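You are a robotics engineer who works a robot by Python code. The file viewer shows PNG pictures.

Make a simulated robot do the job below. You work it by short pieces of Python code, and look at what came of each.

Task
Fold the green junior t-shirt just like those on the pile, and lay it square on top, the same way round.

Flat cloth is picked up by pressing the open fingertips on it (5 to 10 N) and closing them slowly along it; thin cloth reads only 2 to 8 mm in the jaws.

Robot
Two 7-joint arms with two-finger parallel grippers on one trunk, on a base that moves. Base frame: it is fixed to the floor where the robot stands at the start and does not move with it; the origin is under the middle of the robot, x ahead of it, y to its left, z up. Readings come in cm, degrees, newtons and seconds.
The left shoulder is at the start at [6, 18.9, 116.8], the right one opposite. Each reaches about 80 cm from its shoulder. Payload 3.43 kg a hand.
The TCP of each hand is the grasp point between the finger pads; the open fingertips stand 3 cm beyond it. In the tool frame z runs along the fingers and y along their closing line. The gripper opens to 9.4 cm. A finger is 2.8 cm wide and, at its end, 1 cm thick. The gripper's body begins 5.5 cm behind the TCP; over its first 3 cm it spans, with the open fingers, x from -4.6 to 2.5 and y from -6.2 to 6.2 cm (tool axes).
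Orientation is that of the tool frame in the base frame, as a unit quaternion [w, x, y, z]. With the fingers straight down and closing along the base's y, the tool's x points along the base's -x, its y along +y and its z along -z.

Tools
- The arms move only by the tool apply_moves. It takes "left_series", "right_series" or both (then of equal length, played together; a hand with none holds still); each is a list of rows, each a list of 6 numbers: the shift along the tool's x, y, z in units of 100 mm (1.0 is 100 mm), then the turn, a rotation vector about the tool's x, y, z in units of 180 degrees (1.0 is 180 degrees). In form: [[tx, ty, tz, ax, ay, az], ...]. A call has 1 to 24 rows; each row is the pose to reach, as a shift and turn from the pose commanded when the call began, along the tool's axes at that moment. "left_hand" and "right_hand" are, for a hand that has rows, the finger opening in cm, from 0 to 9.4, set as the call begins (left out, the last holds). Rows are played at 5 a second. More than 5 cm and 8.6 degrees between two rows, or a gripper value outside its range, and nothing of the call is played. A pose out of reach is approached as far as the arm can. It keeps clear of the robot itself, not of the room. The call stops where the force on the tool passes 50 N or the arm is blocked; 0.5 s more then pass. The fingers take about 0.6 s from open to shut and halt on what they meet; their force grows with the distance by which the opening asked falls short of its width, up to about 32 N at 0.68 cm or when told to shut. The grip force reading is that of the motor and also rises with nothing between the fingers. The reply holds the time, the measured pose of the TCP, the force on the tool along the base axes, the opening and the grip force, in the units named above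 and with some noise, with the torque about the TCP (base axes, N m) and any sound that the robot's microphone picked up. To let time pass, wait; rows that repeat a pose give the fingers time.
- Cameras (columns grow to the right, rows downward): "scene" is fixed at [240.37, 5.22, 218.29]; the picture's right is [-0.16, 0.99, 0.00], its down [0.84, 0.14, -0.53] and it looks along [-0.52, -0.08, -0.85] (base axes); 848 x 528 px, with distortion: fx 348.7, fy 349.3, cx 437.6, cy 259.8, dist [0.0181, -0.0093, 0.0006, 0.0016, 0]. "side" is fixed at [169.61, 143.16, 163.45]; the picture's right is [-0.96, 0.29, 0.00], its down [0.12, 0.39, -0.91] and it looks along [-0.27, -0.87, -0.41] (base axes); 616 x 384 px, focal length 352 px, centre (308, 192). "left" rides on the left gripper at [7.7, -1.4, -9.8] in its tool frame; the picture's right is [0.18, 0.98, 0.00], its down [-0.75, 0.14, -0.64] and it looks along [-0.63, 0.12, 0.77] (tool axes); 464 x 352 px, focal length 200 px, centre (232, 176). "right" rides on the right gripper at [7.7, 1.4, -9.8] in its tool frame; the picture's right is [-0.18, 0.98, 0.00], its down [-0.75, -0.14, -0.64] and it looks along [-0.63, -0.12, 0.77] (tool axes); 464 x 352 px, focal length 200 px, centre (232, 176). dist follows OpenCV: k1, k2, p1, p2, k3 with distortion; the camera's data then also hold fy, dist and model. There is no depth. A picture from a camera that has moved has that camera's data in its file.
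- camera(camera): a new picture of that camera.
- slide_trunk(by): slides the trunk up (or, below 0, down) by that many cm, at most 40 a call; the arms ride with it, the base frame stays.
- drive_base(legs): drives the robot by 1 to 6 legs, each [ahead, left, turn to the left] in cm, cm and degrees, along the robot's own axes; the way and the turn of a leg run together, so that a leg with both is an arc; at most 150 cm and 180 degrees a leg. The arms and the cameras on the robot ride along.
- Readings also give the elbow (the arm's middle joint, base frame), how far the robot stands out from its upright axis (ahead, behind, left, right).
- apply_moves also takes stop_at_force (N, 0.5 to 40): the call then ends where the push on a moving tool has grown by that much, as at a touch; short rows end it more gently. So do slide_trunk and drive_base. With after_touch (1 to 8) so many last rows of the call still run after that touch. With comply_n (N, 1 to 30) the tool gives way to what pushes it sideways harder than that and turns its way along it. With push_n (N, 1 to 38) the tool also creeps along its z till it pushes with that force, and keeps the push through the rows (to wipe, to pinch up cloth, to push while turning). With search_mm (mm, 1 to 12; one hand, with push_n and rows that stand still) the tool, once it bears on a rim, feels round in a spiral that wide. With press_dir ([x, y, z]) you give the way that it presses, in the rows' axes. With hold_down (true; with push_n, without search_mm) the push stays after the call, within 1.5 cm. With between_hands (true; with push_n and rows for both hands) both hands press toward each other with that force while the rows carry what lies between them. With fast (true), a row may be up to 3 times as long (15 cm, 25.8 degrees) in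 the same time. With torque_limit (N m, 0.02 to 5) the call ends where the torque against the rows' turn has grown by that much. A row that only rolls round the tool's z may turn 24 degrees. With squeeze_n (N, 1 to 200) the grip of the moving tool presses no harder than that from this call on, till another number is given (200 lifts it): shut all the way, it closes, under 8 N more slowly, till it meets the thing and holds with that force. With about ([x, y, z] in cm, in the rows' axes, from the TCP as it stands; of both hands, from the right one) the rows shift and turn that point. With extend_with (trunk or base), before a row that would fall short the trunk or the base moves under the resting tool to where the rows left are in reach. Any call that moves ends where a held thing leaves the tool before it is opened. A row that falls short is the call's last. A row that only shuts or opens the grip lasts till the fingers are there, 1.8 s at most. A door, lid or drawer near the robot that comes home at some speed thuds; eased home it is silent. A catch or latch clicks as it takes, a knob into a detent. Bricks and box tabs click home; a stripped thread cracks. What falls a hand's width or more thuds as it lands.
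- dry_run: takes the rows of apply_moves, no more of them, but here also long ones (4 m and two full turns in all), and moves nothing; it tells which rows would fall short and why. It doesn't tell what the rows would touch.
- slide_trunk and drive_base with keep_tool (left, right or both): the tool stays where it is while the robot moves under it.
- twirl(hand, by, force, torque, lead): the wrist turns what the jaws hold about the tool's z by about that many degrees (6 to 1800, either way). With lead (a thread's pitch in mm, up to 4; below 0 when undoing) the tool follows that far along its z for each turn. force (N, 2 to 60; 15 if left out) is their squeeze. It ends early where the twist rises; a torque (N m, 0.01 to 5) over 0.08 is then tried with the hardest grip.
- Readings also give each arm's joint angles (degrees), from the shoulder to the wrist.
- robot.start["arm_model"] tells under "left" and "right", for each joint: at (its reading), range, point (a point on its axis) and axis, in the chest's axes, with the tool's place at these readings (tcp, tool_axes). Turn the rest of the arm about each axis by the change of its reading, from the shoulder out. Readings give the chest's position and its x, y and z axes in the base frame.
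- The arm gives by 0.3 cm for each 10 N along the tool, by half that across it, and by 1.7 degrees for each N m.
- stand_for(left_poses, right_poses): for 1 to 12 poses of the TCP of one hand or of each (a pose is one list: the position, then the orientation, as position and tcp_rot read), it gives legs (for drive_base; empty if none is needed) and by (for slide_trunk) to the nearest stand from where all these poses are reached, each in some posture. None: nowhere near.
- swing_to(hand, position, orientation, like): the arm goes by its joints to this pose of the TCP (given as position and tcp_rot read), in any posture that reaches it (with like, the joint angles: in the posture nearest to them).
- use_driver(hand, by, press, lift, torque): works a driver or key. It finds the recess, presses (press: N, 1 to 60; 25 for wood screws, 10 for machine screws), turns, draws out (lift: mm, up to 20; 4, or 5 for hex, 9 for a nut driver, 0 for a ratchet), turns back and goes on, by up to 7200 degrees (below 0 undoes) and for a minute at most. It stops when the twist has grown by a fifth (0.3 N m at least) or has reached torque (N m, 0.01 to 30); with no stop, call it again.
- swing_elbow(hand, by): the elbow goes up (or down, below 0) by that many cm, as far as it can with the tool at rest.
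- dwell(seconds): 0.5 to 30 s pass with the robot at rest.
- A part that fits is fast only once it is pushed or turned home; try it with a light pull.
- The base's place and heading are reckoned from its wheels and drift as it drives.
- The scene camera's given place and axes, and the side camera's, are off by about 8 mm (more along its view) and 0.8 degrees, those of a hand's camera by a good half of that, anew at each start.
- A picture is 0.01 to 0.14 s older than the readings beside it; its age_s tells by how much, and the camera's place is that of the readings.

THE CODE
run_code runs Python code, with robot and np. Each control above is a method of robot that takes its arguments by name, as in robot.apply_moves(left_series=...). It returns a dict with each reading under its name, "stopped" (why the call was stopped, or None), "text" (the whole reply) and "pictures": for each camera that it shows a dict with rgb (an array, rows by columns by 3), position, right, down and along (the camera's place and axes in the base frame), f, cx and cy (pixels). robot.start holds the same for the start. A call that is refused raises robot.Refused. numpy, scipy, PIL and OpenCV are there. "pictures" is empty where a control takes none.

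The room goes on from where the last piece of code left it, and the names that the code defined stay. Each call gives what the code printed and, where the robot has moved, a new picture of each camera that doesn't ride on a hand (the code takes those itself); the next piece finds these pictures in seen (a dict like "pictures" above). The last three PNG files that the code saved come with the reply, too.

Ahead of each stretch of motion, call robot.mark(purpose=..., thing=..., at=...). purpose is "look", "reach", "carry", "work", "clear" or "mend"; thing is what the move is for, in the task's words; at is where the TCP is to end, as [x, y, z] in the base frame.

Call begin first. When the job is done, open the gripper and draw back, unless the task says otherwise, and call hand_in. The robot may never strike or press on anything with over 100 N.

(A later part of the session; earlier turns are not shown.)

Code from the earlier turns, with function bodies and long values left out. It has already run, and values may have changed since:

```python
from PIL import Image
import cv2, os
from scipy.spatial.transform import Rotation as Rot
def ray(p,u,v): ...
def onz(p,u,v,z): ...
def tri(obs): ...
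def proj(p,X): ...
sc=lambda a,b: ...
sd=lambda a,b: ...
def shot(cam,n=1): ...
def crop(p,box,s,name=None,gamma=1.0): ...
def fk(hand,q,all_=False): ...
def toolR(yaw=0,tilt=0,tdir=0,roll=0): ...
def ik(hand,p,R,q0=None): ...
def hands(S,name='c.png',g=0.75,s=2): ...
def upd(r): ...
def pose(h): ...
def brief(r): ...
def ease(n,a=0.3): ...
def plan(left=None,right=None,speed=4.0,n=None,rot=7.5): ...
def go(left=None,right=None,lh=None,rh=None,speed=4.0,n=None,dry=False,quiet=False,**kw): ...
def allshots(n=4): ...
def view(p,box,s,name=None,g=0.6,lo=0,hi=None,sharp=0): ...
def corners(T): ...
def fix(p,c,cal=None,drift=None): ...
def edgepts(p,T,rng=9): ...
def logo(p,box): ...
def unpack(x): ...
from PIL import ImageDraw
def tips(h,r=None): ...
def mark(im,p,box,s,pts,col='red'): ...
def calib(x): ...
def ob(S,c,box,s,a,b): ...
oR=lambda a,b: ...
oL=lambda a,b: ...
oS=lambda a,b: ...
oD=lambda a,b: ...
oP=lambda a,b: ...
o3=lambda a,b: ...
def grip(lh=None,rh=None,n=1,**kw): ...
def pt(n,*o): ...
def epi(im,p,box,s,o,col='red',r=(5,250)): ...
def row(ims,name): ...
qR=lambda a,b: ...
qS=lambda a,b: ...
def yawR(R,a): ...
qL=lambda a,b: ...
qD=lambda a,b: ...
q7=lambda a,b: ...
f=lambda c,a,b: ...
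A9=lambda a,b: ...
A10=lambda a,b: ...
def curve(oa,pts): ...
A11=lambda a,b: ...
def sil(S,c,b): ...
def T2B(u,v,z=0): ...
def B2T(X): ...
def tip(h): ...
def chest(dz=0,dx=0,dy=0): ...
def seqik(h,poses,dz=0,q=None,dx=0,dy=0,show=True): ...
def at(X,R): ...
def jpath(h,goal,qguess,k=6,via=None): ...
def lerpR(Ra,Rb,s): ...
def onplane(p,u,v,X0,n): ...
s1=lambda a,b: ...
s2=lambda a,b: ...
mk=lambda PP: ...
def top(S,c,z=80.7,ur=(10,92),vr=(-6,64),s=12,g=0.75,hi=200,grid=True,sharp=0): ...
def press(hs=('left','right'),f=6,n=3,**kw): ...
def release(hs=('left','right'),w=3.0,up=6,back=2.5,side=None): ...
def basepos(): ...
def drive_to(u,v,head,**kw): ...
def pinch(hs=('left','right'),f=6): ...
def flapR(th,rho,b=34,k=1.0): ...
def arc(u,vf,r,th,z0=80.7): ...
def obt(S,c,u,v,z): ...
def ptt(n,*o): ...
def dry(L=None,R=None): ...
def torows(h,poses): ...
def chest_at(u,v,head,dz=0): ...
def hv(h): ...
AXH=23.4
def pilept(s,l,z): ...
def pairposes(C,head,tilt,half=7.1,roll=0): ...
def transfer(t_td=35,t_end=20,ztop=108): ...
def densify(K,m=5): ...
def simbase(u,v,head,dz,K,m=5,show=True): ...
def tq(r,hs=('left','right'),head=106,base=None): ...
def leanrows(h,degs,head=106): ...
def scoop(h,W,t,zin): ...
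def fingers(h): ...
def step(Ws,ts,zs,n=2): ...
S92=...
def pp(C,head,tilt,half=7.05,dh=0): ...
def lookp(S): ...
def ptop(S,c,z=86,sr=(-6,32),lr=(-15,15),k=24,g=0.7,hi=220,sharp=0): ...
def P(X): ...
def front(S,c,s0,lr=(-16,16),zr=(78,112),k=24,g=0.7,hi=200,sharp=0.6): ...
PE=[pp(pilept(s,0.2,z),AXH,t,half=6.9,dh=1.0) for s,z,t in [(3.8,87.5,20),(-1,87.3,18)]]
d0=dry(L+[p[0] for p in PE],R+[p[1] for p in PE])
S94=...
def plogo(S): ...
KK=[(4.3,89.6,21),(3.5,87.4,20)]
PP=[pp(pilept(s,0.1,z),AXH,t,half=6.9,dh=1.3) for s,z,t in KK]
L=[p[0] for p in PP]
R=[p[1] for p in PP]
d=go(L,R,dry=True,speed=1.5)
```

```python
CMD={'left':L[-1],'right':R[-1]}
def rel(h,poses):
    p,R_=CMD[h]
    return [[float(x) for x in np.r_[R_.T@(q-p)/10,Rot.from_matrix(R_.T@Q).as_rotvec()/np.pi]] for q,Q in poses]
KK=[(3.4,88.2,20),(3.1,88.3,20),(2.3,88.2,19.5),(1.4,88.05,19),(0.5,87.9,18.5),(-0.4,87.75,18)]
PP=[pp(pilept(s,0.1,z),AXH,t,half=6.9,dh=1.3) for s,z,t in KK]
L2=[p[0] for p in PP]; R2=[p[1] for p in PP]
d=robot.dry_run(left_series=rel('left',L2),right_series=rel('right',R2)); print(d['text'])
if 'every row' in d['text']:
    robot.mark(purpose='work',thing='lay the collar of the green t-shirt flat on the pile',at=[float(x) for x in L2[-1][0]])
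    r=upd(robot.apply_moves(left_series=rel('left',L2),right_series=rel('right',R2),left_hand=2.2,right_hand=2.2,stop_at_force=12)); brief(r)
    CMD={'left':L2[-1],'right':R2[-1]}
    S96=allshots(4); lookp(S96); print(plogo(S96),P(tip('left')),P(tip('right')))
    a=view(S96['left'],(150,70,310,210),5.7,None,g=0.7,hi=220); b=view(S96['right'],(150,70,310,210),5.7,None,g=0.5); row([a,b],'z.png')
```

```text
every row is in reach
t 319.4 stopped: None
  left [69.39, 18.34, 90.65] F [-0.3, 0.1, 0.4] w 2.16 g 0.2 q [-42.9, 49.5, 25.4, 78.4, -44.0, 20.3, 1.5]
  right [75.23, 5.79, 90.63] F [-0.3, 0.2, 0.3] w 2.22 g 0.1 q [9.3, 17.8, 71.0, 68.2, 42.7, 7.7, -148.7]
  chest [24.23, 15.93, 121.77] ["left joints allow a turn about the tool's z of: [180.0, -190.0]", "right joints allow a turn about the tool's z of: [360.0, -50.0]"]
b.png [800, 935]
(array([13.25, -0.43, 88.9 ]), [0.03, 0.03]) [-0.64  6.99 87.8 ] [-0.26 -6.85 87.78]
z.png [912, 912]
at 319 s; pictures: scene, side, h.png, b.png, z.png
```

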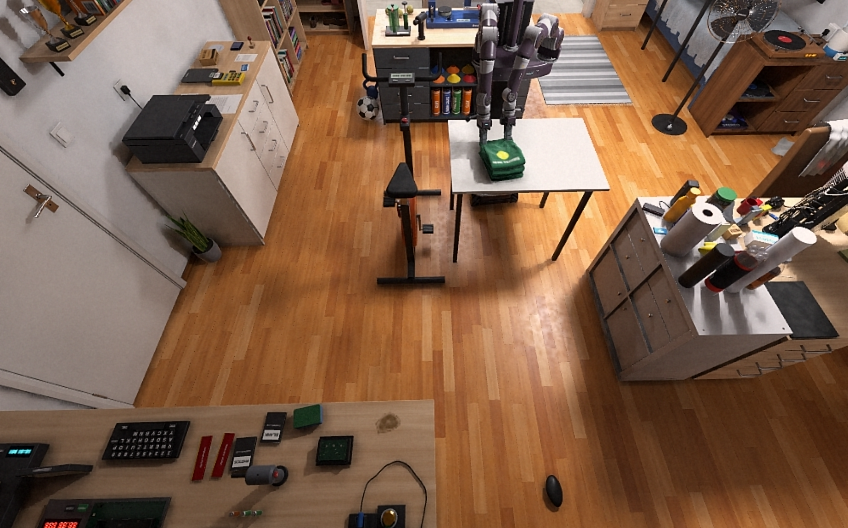

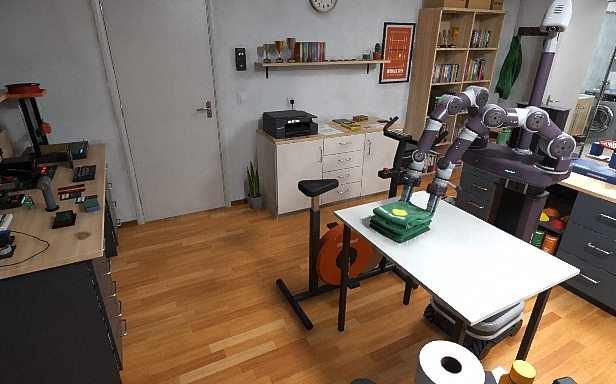

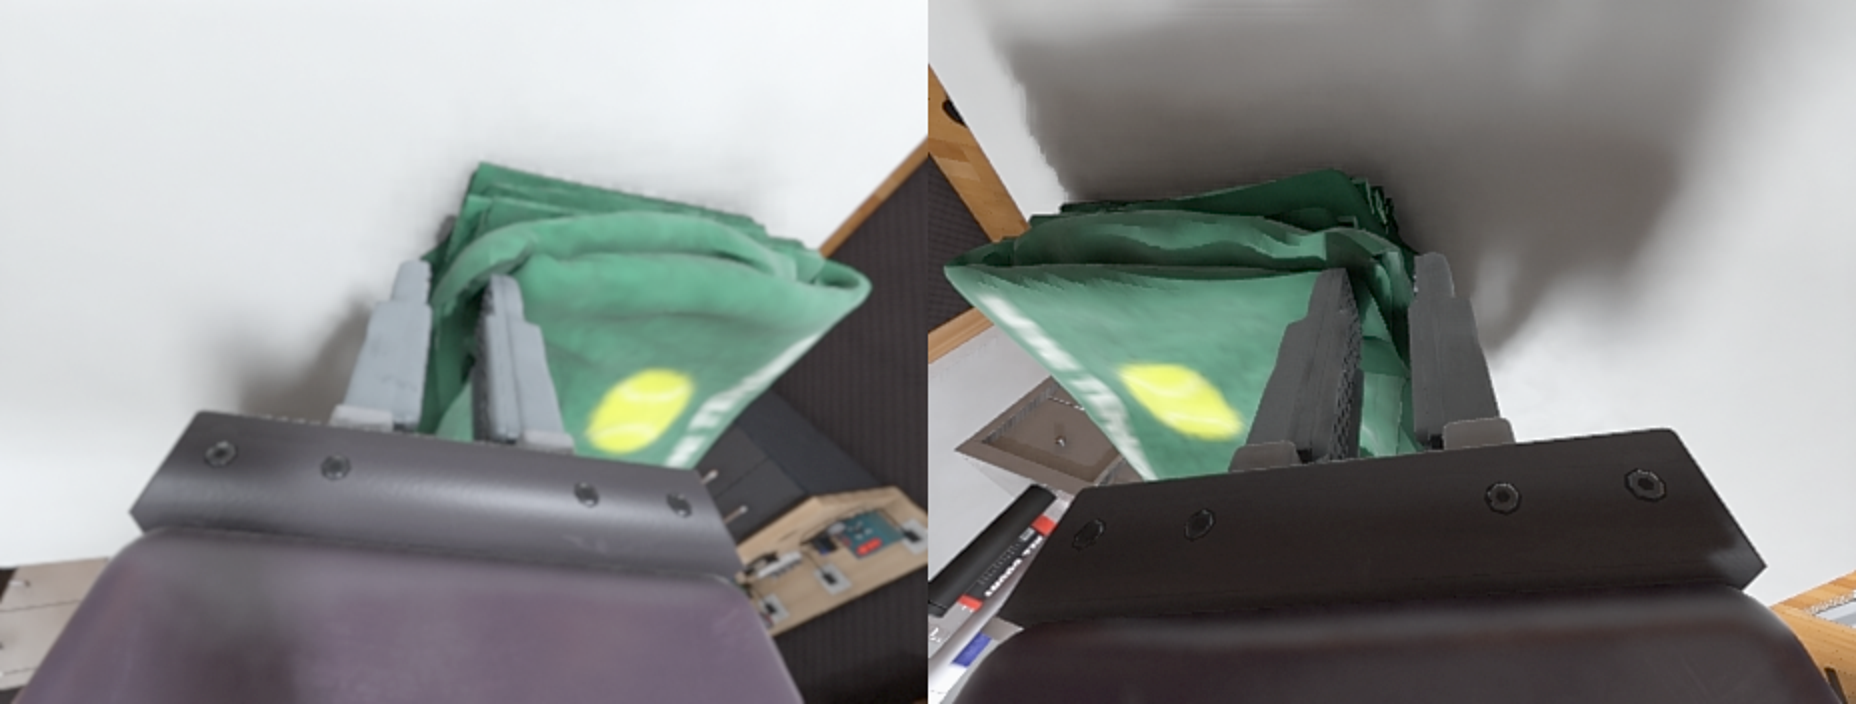

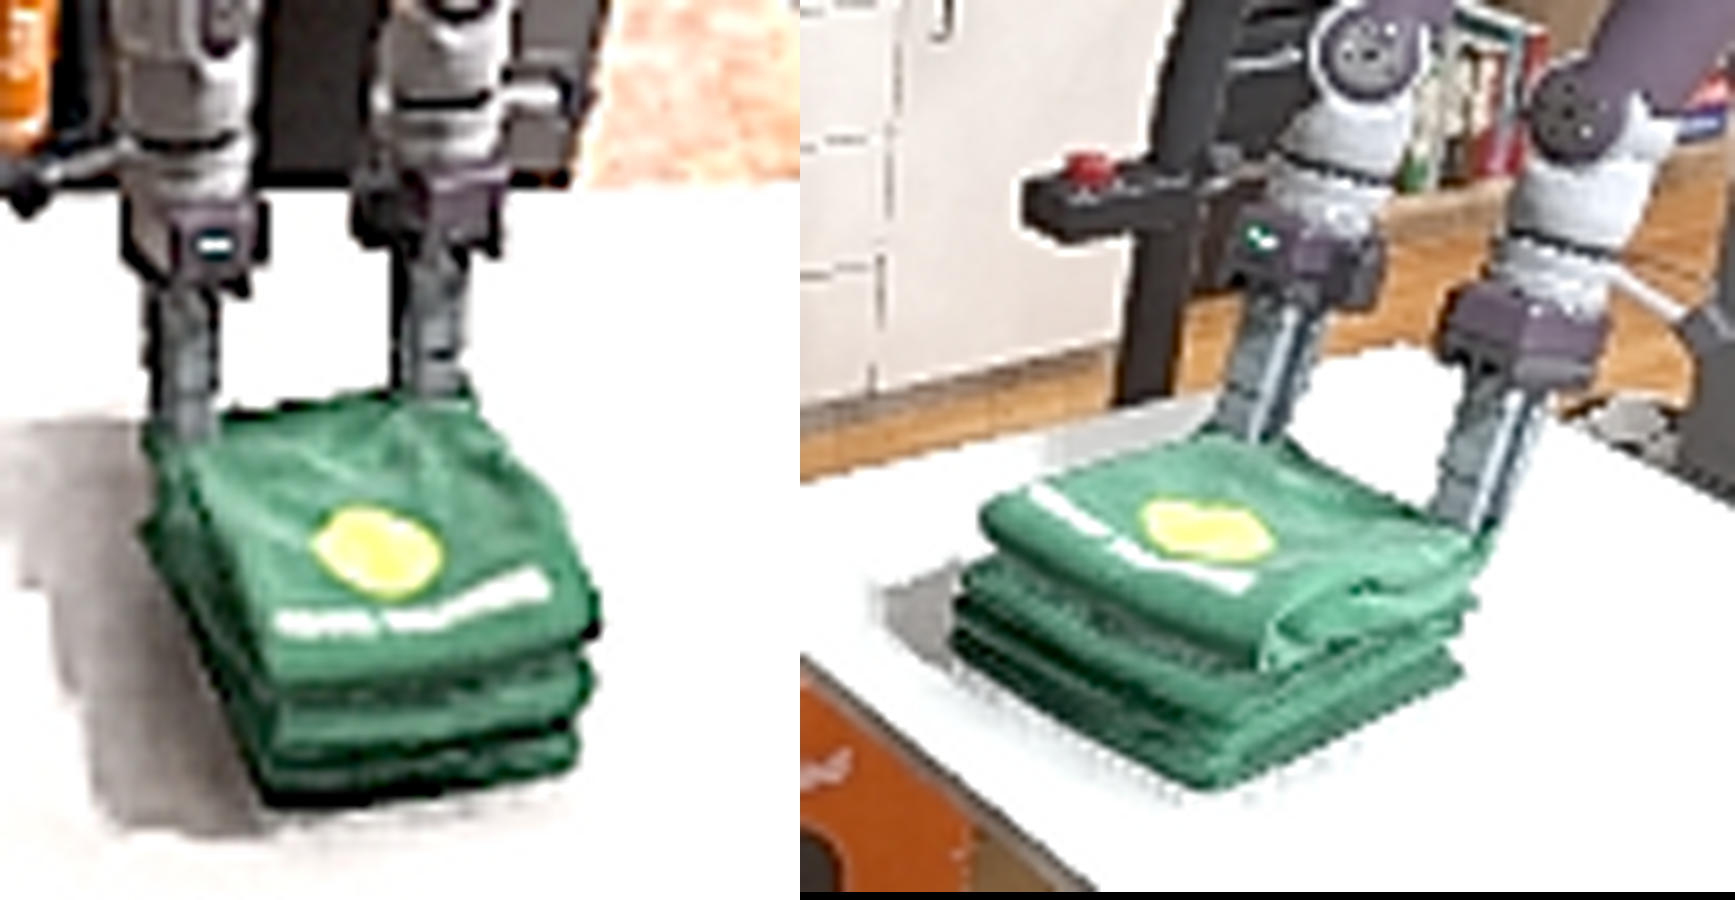

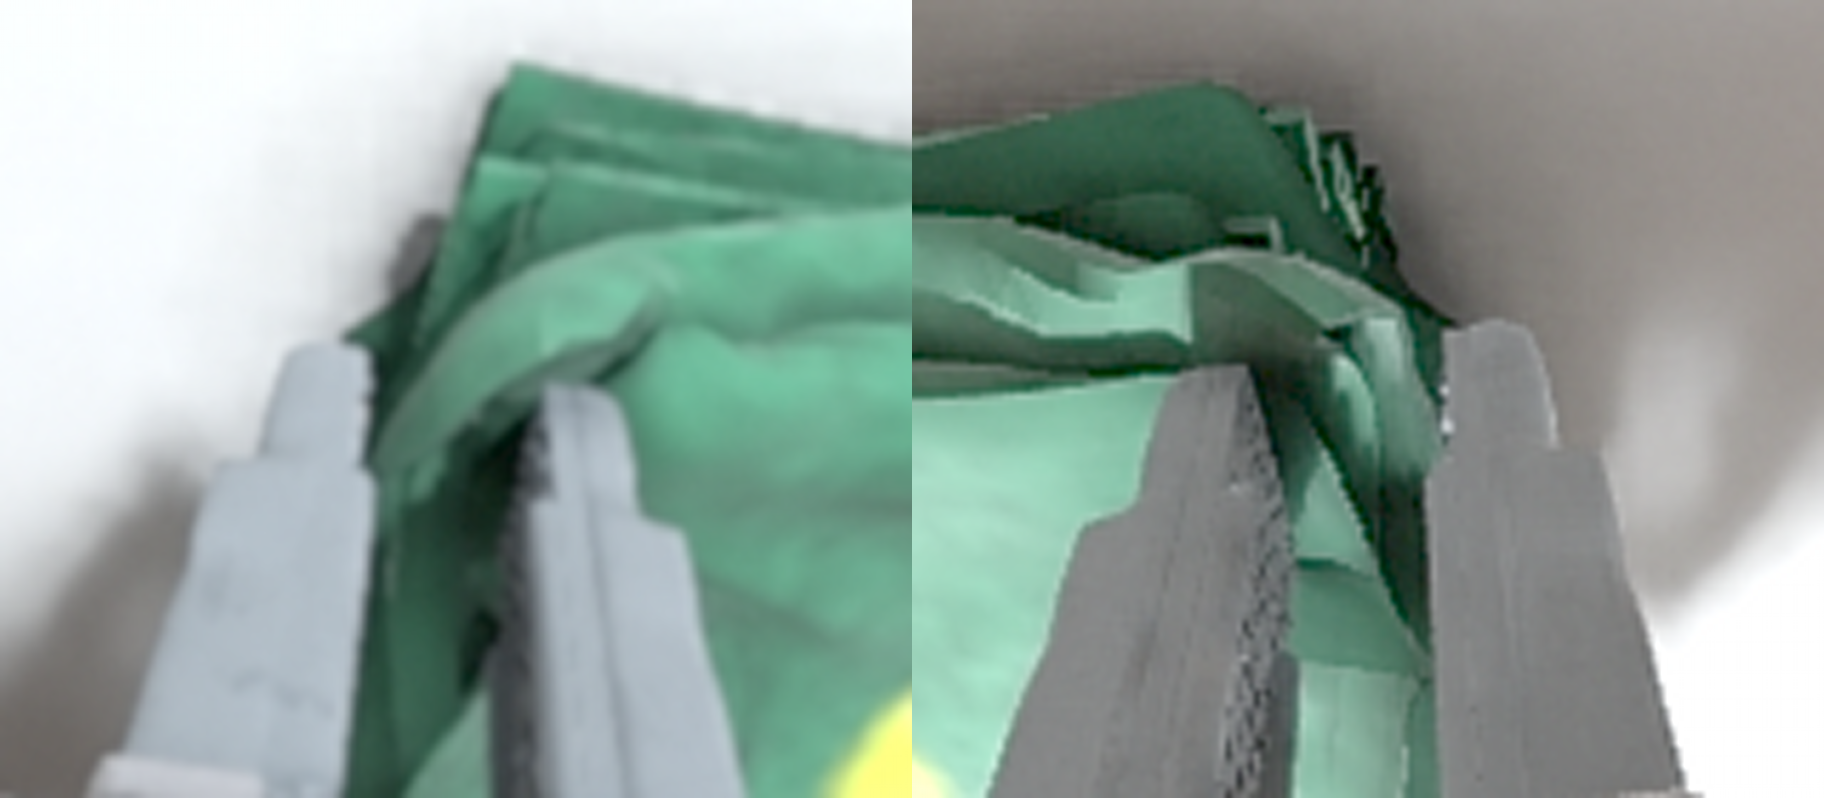

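```python
KK=[(-1.4,87.8,17.5),(-2.4,88.2,17),(-3.3,89.5,15),(-3.6,91.5,13),(-3.4,94,10)]
PP=[pp(pilept(s,0.1,z),AXH,t,half=6.9,dh=1.3) for s,z,t in KK]
L3=[p[0] for p in PP]; R3=[p[1] for p in PP]
d=go(L3,R3,dry=True,speed=1.4)
if 'every row' in d['text']:
    robot.mark(purpose='clear',thing='green t-shirt on the pile',at=[float(x) for x in L3[-1][0]])
    r=go(L3,R3,speed=1.4)
    S97=allshots(4); lookp(S97); print(plogo(S97),P(tip('left')),P(tip('right')))
    row([ptop(S97,'left',88,lr=(-17,17)),ptop(S97,'right',88,lr=(-17,17),g=0.55)],'t.png')
```

```text
7 rows: every row is in reach
t 321.9 stopped: None
  left [67.04, 17.39, 96.96] F [-0.5, 0.0, 0.3] w 2.16 g 0.1 q [-42.5, 42.1, 19.0, 86.8, -16.9, 26.2, -24.9]
  right [72.86, 4.82, 96.92] F [-0.1, -0.1, 0.5] w 2.22 g 0.0 q [9.1, 24.6, 35.1, 100.1, 16.2, 10.7, -122.5]
  chest [24.21, 15.93, 121.93] ["left joints allow a turn about the tool's z of: [150.0, -200.0]", "right joints allow a turn about the tool's z of: [310.0, -50.0]"]
b.png [800, 935]
(array([13.41, -0.41, 88.93]), [0.02, 0.02]) [-3.57  7.02 94.01] [-3.21 -6.8  93.97]
t.png [816, 816]
at 322 s; pictures: scene, side, h.png, b.png, t.png
```

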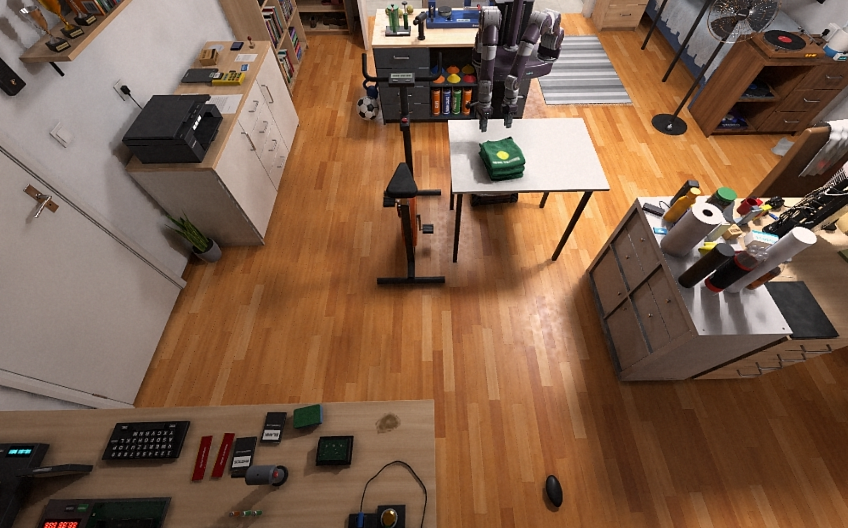

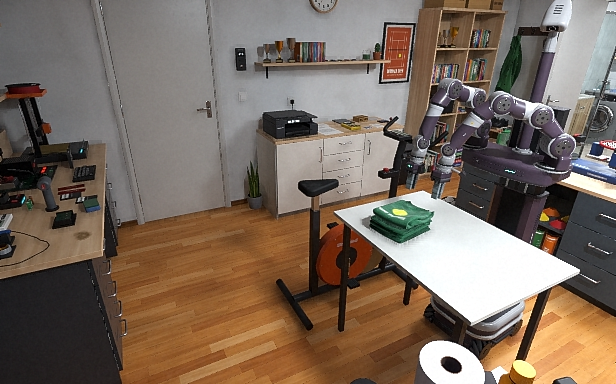

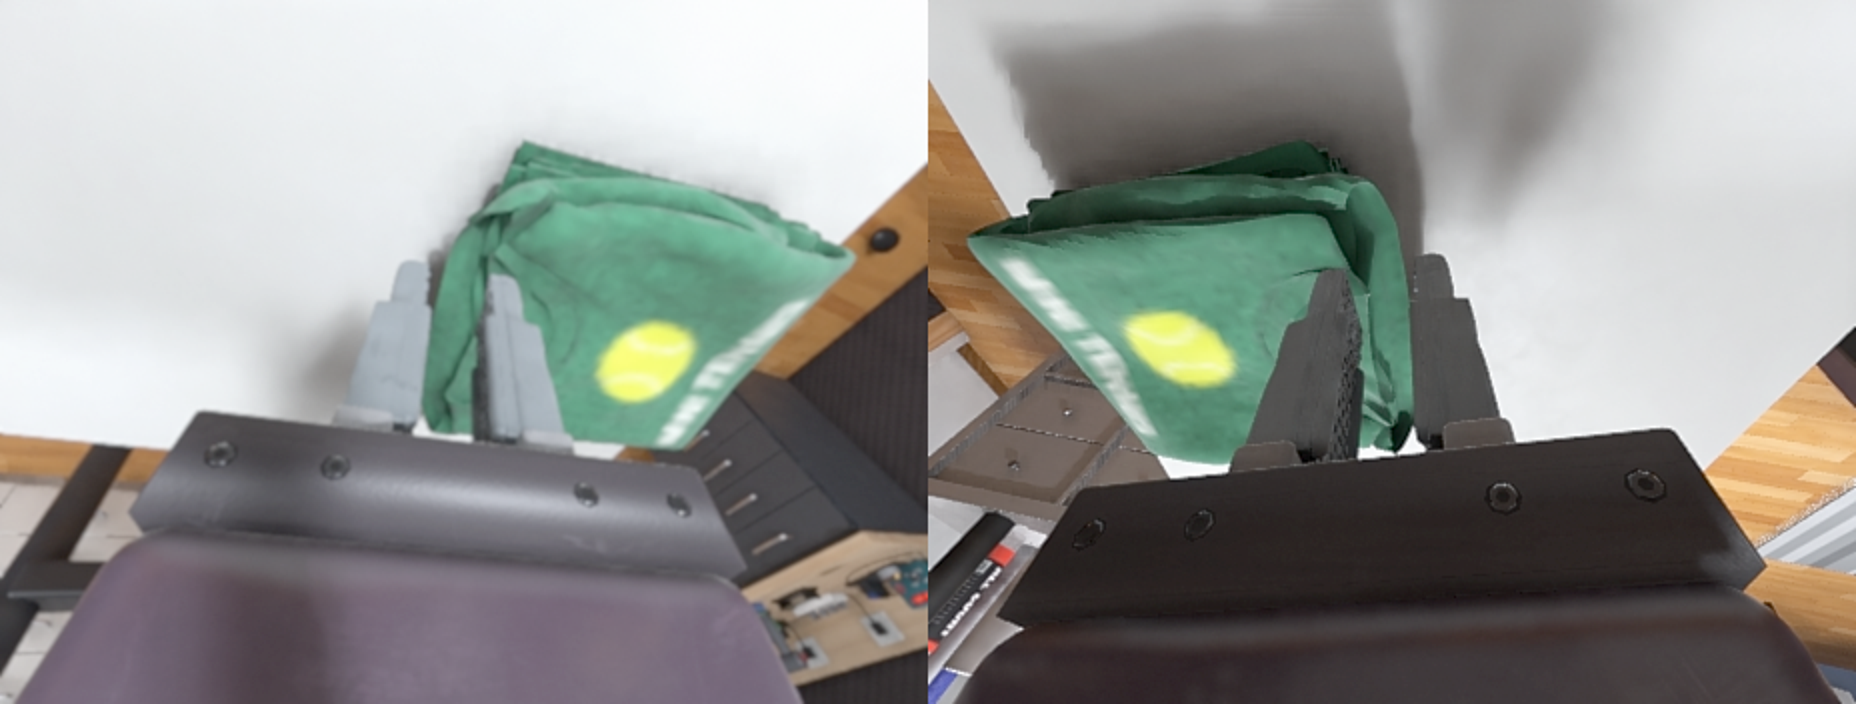

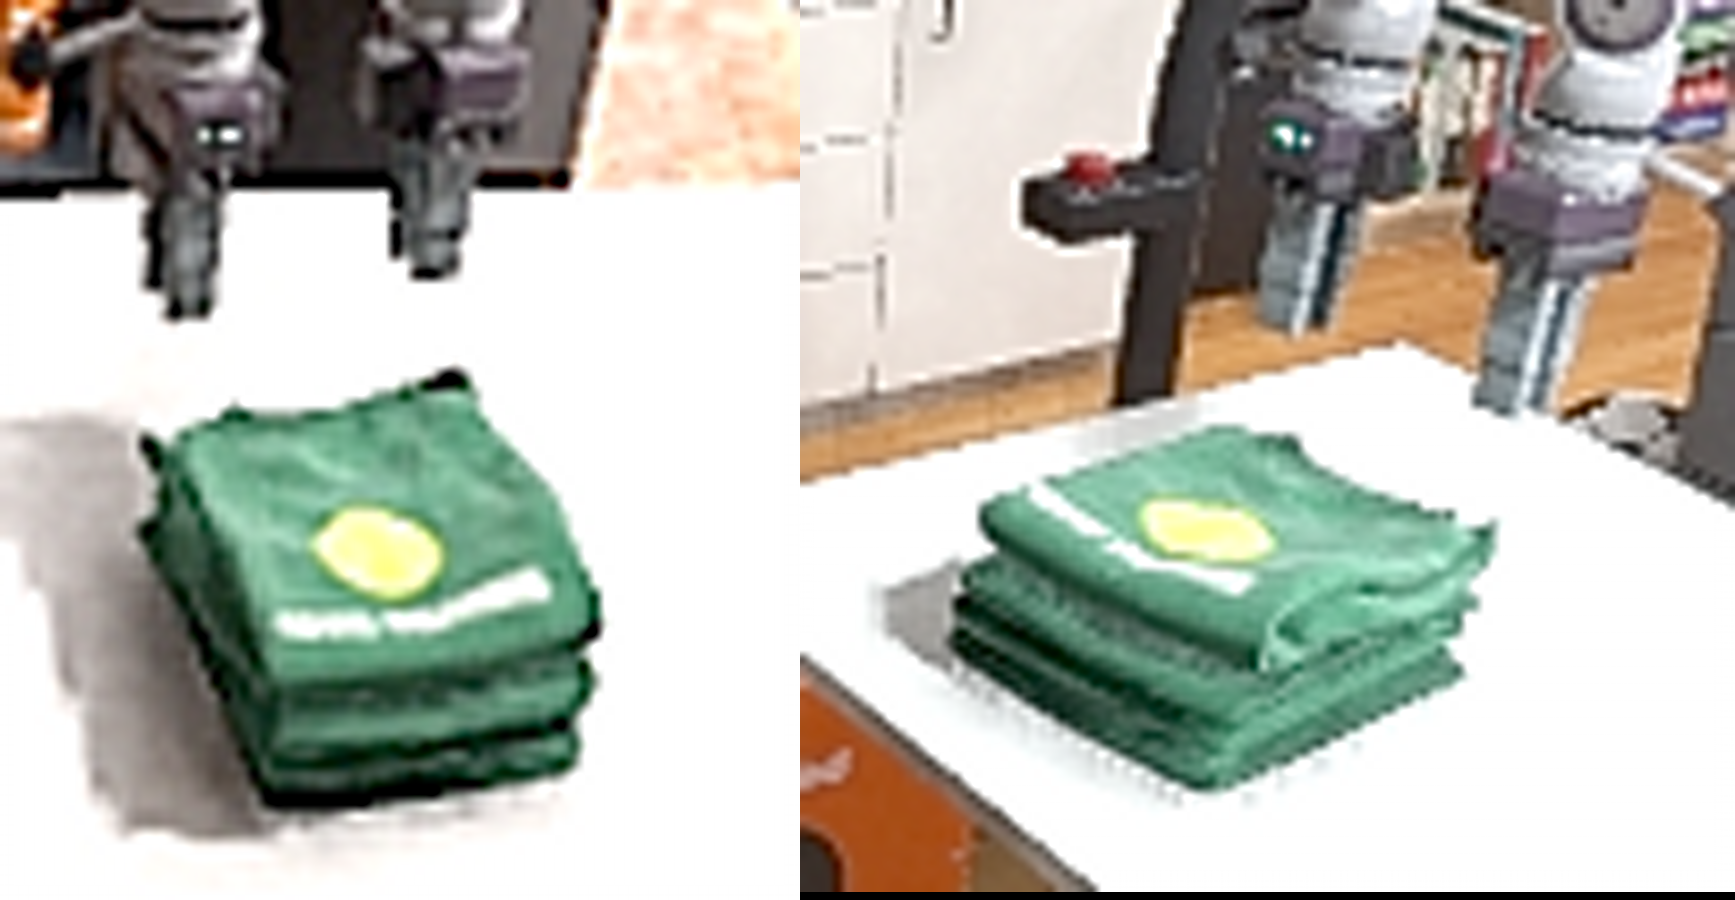

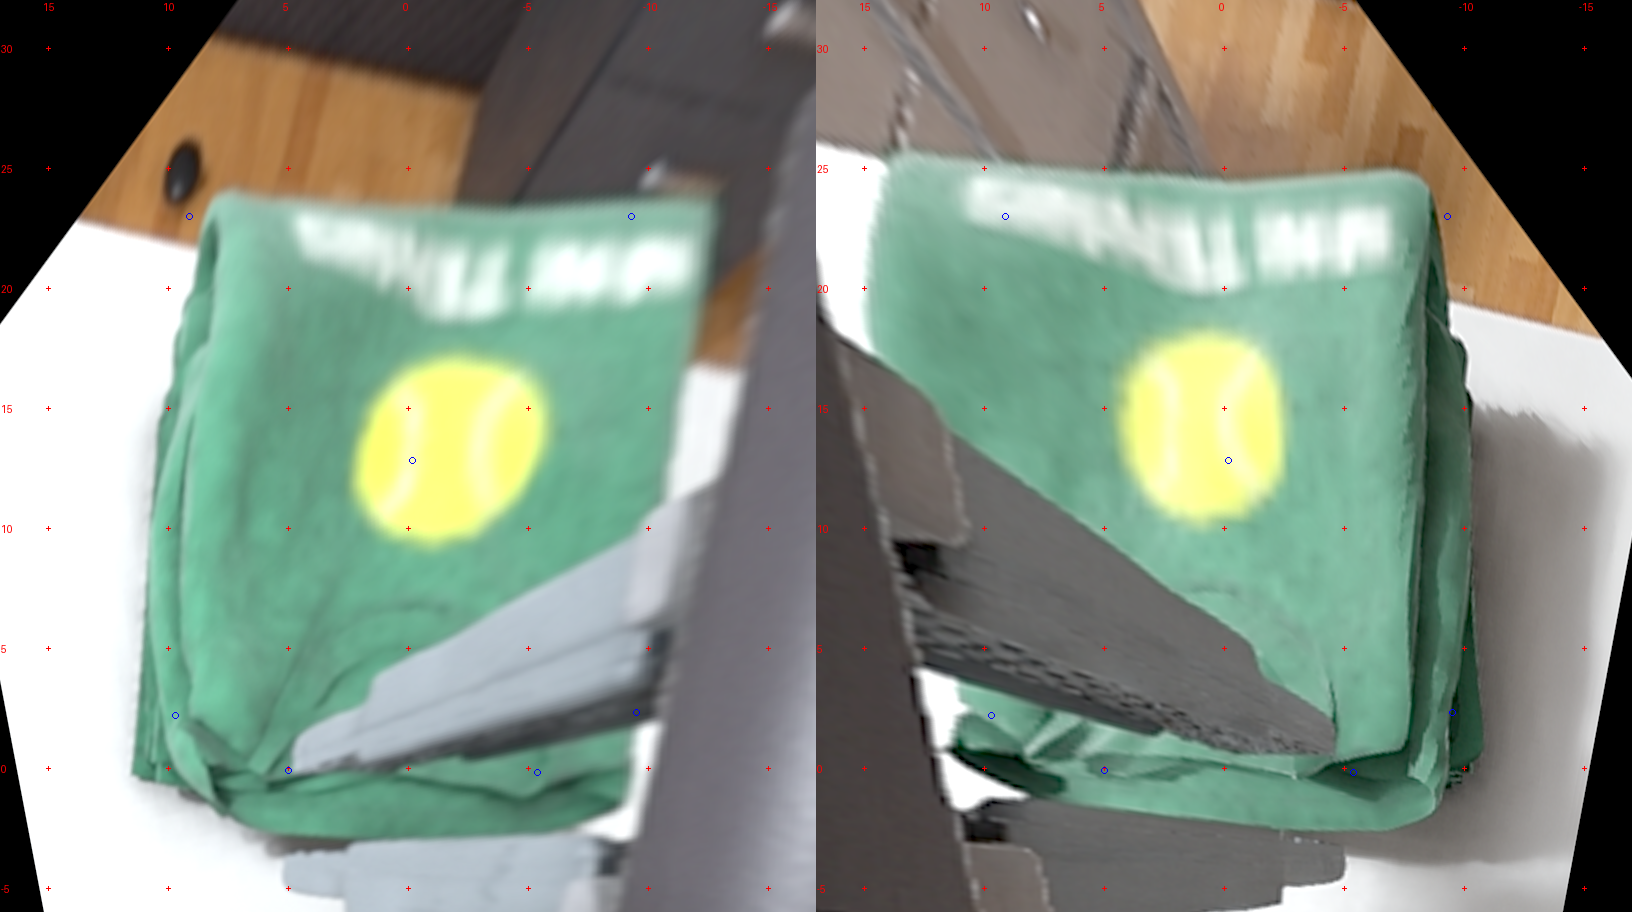

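```python
a=view(S97['left'],(200,60,440,240),7.5,'zl.png',g=0.8,hi=200,sharp=0.7); b=view(S97['right'],(10,60,250,240),7.5,'zr.png',g=0.55,hi=170)
print([P(S97[c]['position']) for c in ('left','right')])
def sidev(S,c,l0,sr=(-8,30),zr=(78,96),k=45,g=0.7,hi=200,sharp=0.6):
    p=fix(S[c],c); Sg,Zg=np.meshgrid(np.arange(sr[1],sr[0],-1/k),np.arange(zr[1],zr[0],-1/k))
    X=pilept(0,l0,0)+Sg[...,None]*hv(AXH)+Zg[...,None]*np.array([0,0,1.])
    uv=proj(p,X).astype(np.float32)-0.5; src=p['rgb'].astype(np.float32); src=src+sharp*(src-cv2.GaussianBlur(src,(0,0),1.2))
    im=Image.fromarray((255*np.clip(cv2.remap(src,uv[...,0],uv[...,1],cv2.INTER_CUBIC)/hi,0,1)**g).astype(np.uint8)); d=ImageDraw.Draw(im)
    for s in range(-5,31,5):
        d.text(((sr[1]-s)*k-5,1),str(s),fill='red')
        for z in range(80,96,2):
            x,y=(sr[1]-s)*k,(zr[1]-z)*k; d.line([x-3,y,x+3,y],fill='red'); d.line([x,y-3,x,y+3],fill='red')
    for z in range(80,96,2): d.text((1,(zr[1]-z)*k-5),str(z),fill='red')
    return im
S98=allshots(10)
sidev(S98,'side',9.5).save('sv.png')
```

```text
[array([ -7.21,  14.72, 106.24]), array([ -7.04, -14.43, 106.27])]
at 322 s; pictures: zl.png, zr.png, sv.png
```

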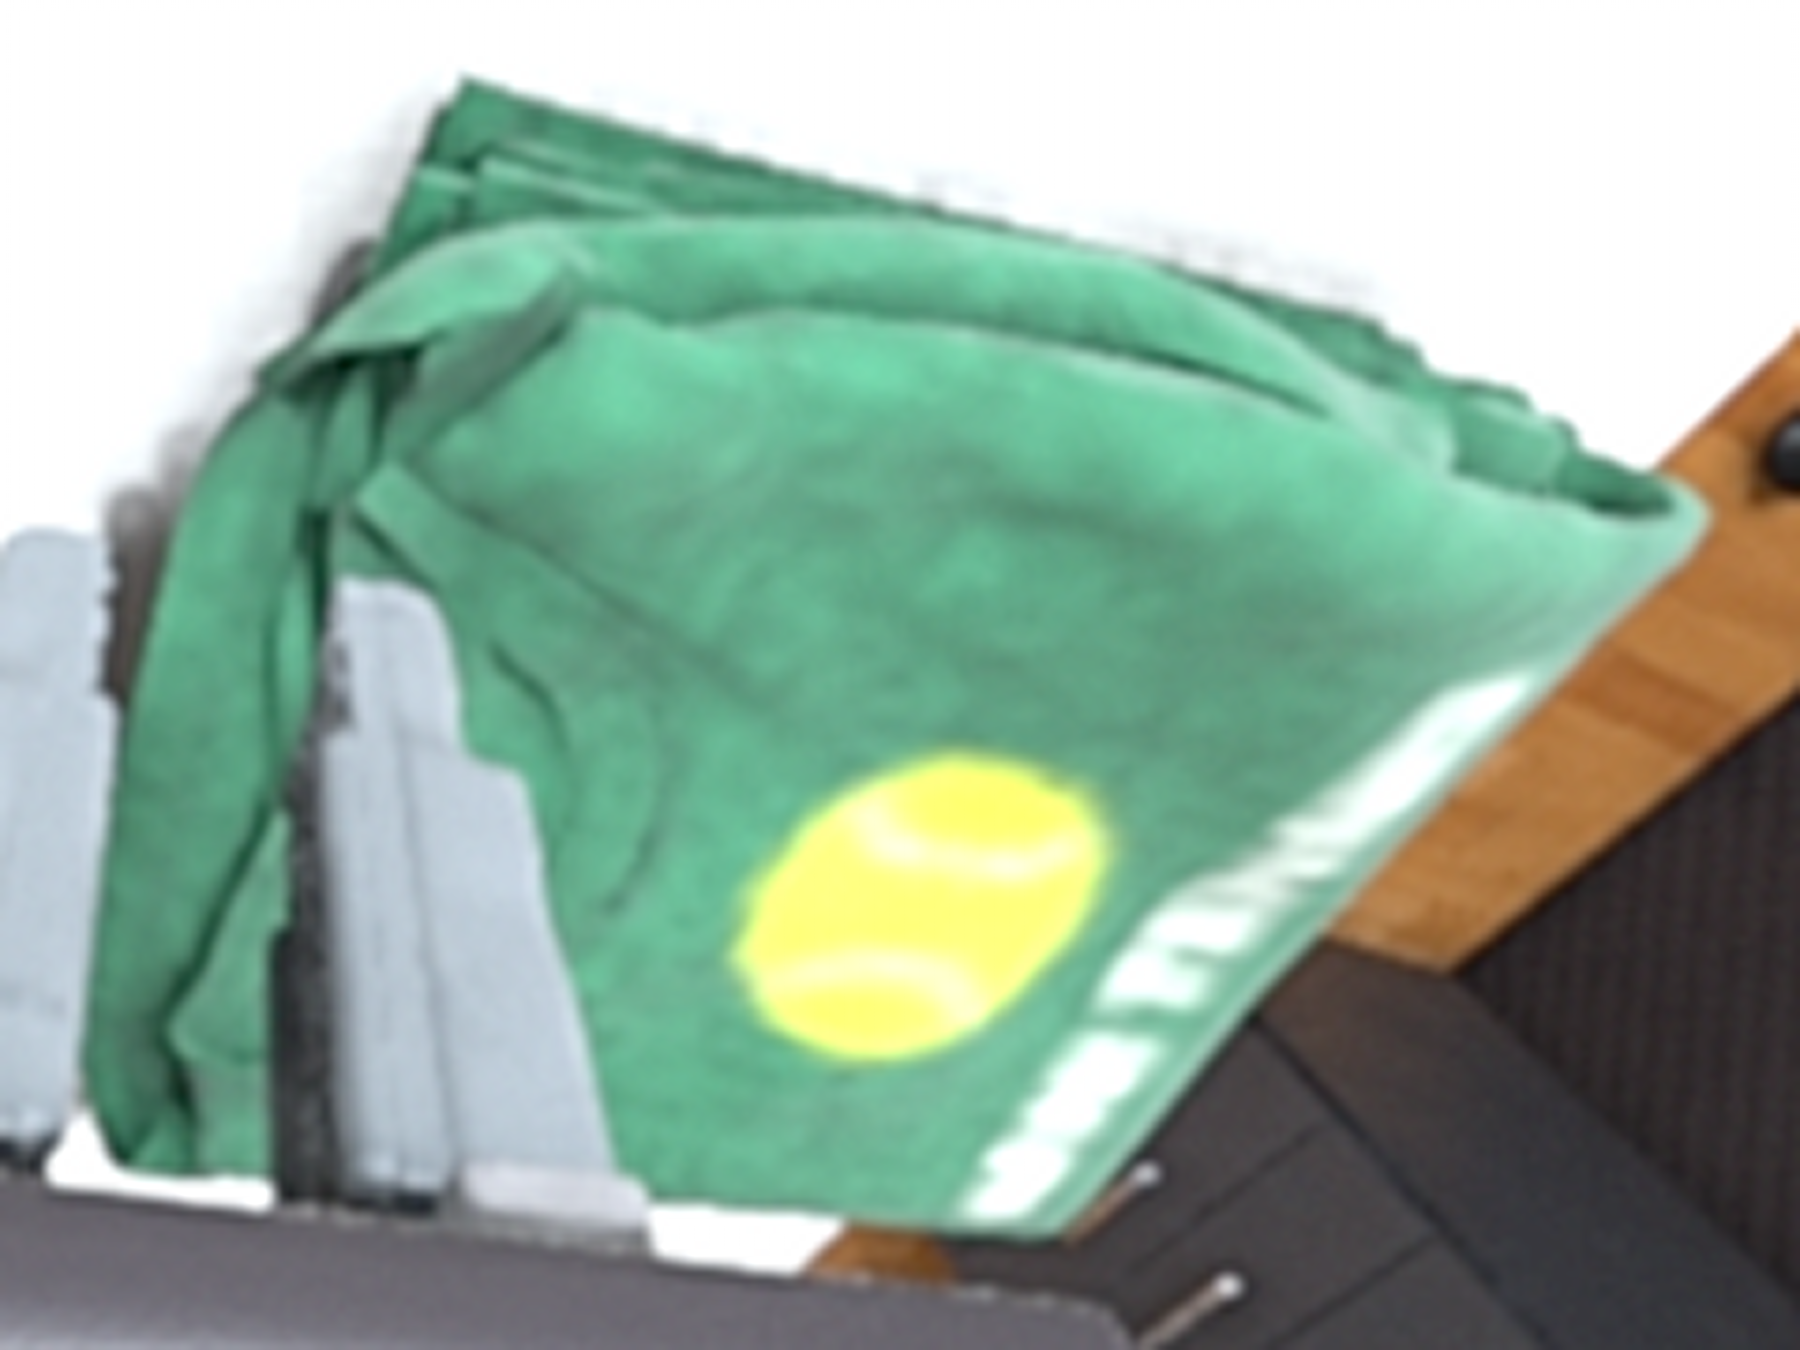

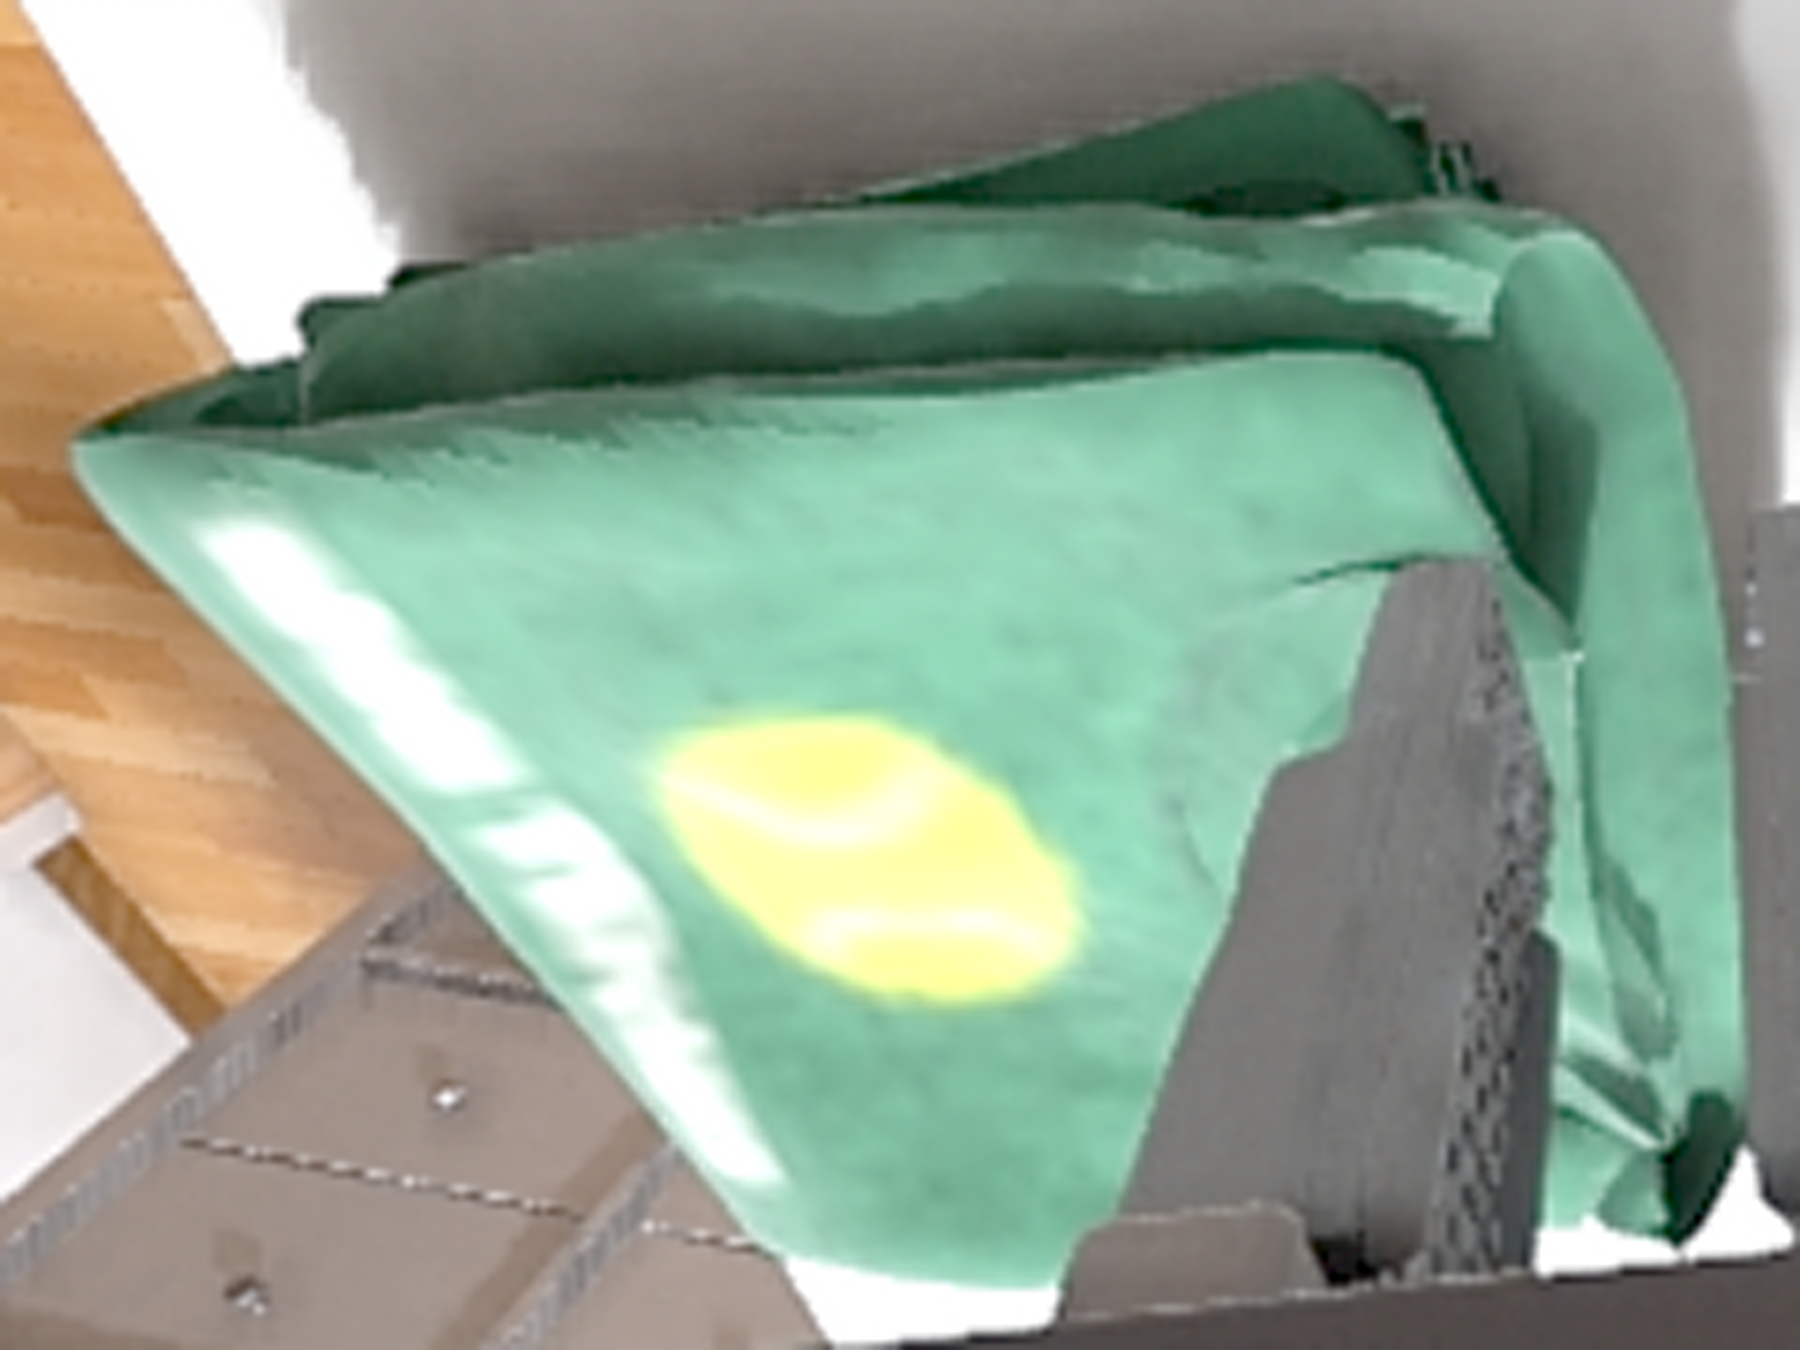

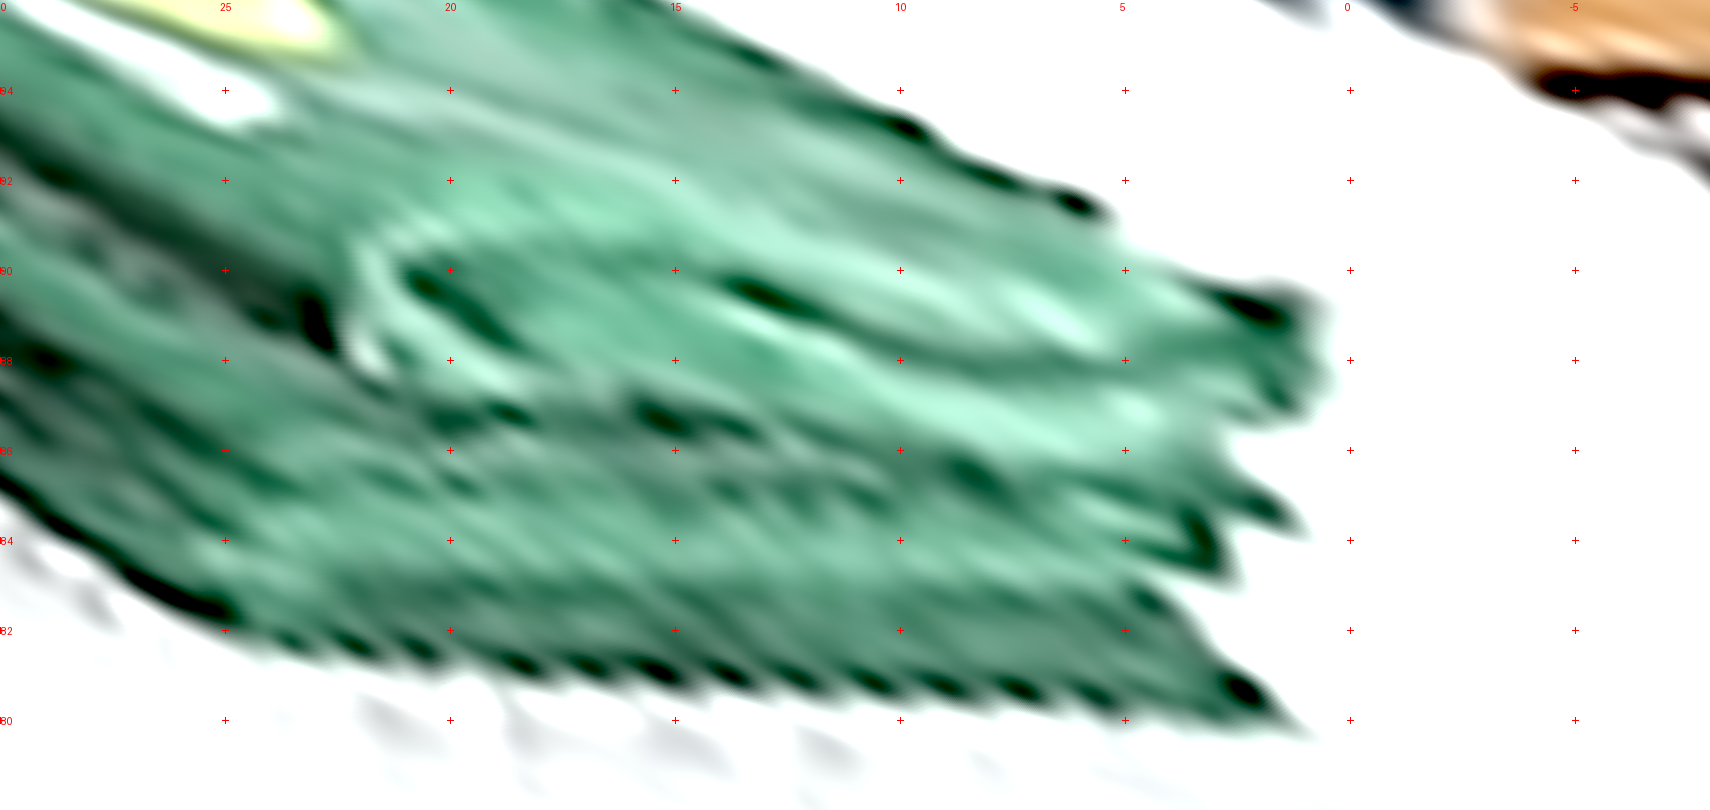

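```python
pl,pr=fix(S97['left'],'left'),fix(S97['right'],'right')
for n,a,b in [('neck R',(170,1030),(1578,655)),('neck L',(360,495),(1668,1150)),('hem L tip',(272,385),(1700,1095)),('hem L side',(565,268),(1678,1245)),('hem R',(120,1160),(1580,235)),('shoulder R',(200,1170),(1410,358)),('fold L',(1705,515),(790,1255)),('fold R',(1060,1235),(72,445)),('logo',(922,905),(865,858)),('text L',(1530,680),(765,1175)),('text R',(985,1215),(235,530))]:
    X,e=tri([(pl,200+a[0]/7.5,60+a[1]/7.5),(pr,10+b[0]/7.5,60+b[1]/7.5)]); print(n,P(X),e)
row([ptop(S98,'scene',88.3,lr=(-17,17),sharp=0.7,hi=200),ptop(S98,'side',88.3,lr=(-17,17),hi=200)],'t2.png')
row([ptop(S92,'scene',85.8,lr=(-17,17),sharp=0.7,hi=200),ptop(S92,'side',85.8,lr=(-17,17),hi=200)],'t3.png')
row([ptop(S97,'left',86.5,lr=(-17,17),sr=(-6,14),k=27),ptop(S97,'right',86.5,lr=(-17,17),sr=(-6,14),k=27,g=0.55)],'t.png')
```

```text
neck R [-1.17 -3.72 89.16] [0.34, 0.34]
neck L [-0.39  6.71 89.22] [0.24, 0.24]
hem L tip [-0.97  7.24 87.4 ] [0.62, 0.62]
hem L side [ 0.69 10.   89.2 ] [0.43, 0.43]
hem R [-1.63 -8.7  87.97] [0.07, 0.07]
shoulder R [ 7.000e-02 -7.900e+00  8.901e+01] [0.29, 0.29]
fold L [19.36  9.16 90.83] [0.2, 0.2]
fold R [19.98 -9.25 90.32] [0.06, 0.06]
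logo [12.41 -0.51 89.12] [0.32, 0.32]
text L [18.24  6.38 90.96] [0.01, 0.01]
text R [17.19 -8.03 90.75] [0.3, 0.3]
t2.png [816, 816]
t3.png [816, 816]
t.png [918, 918]
at 322 s; pictures: t2.png, t3.png, t.png
```

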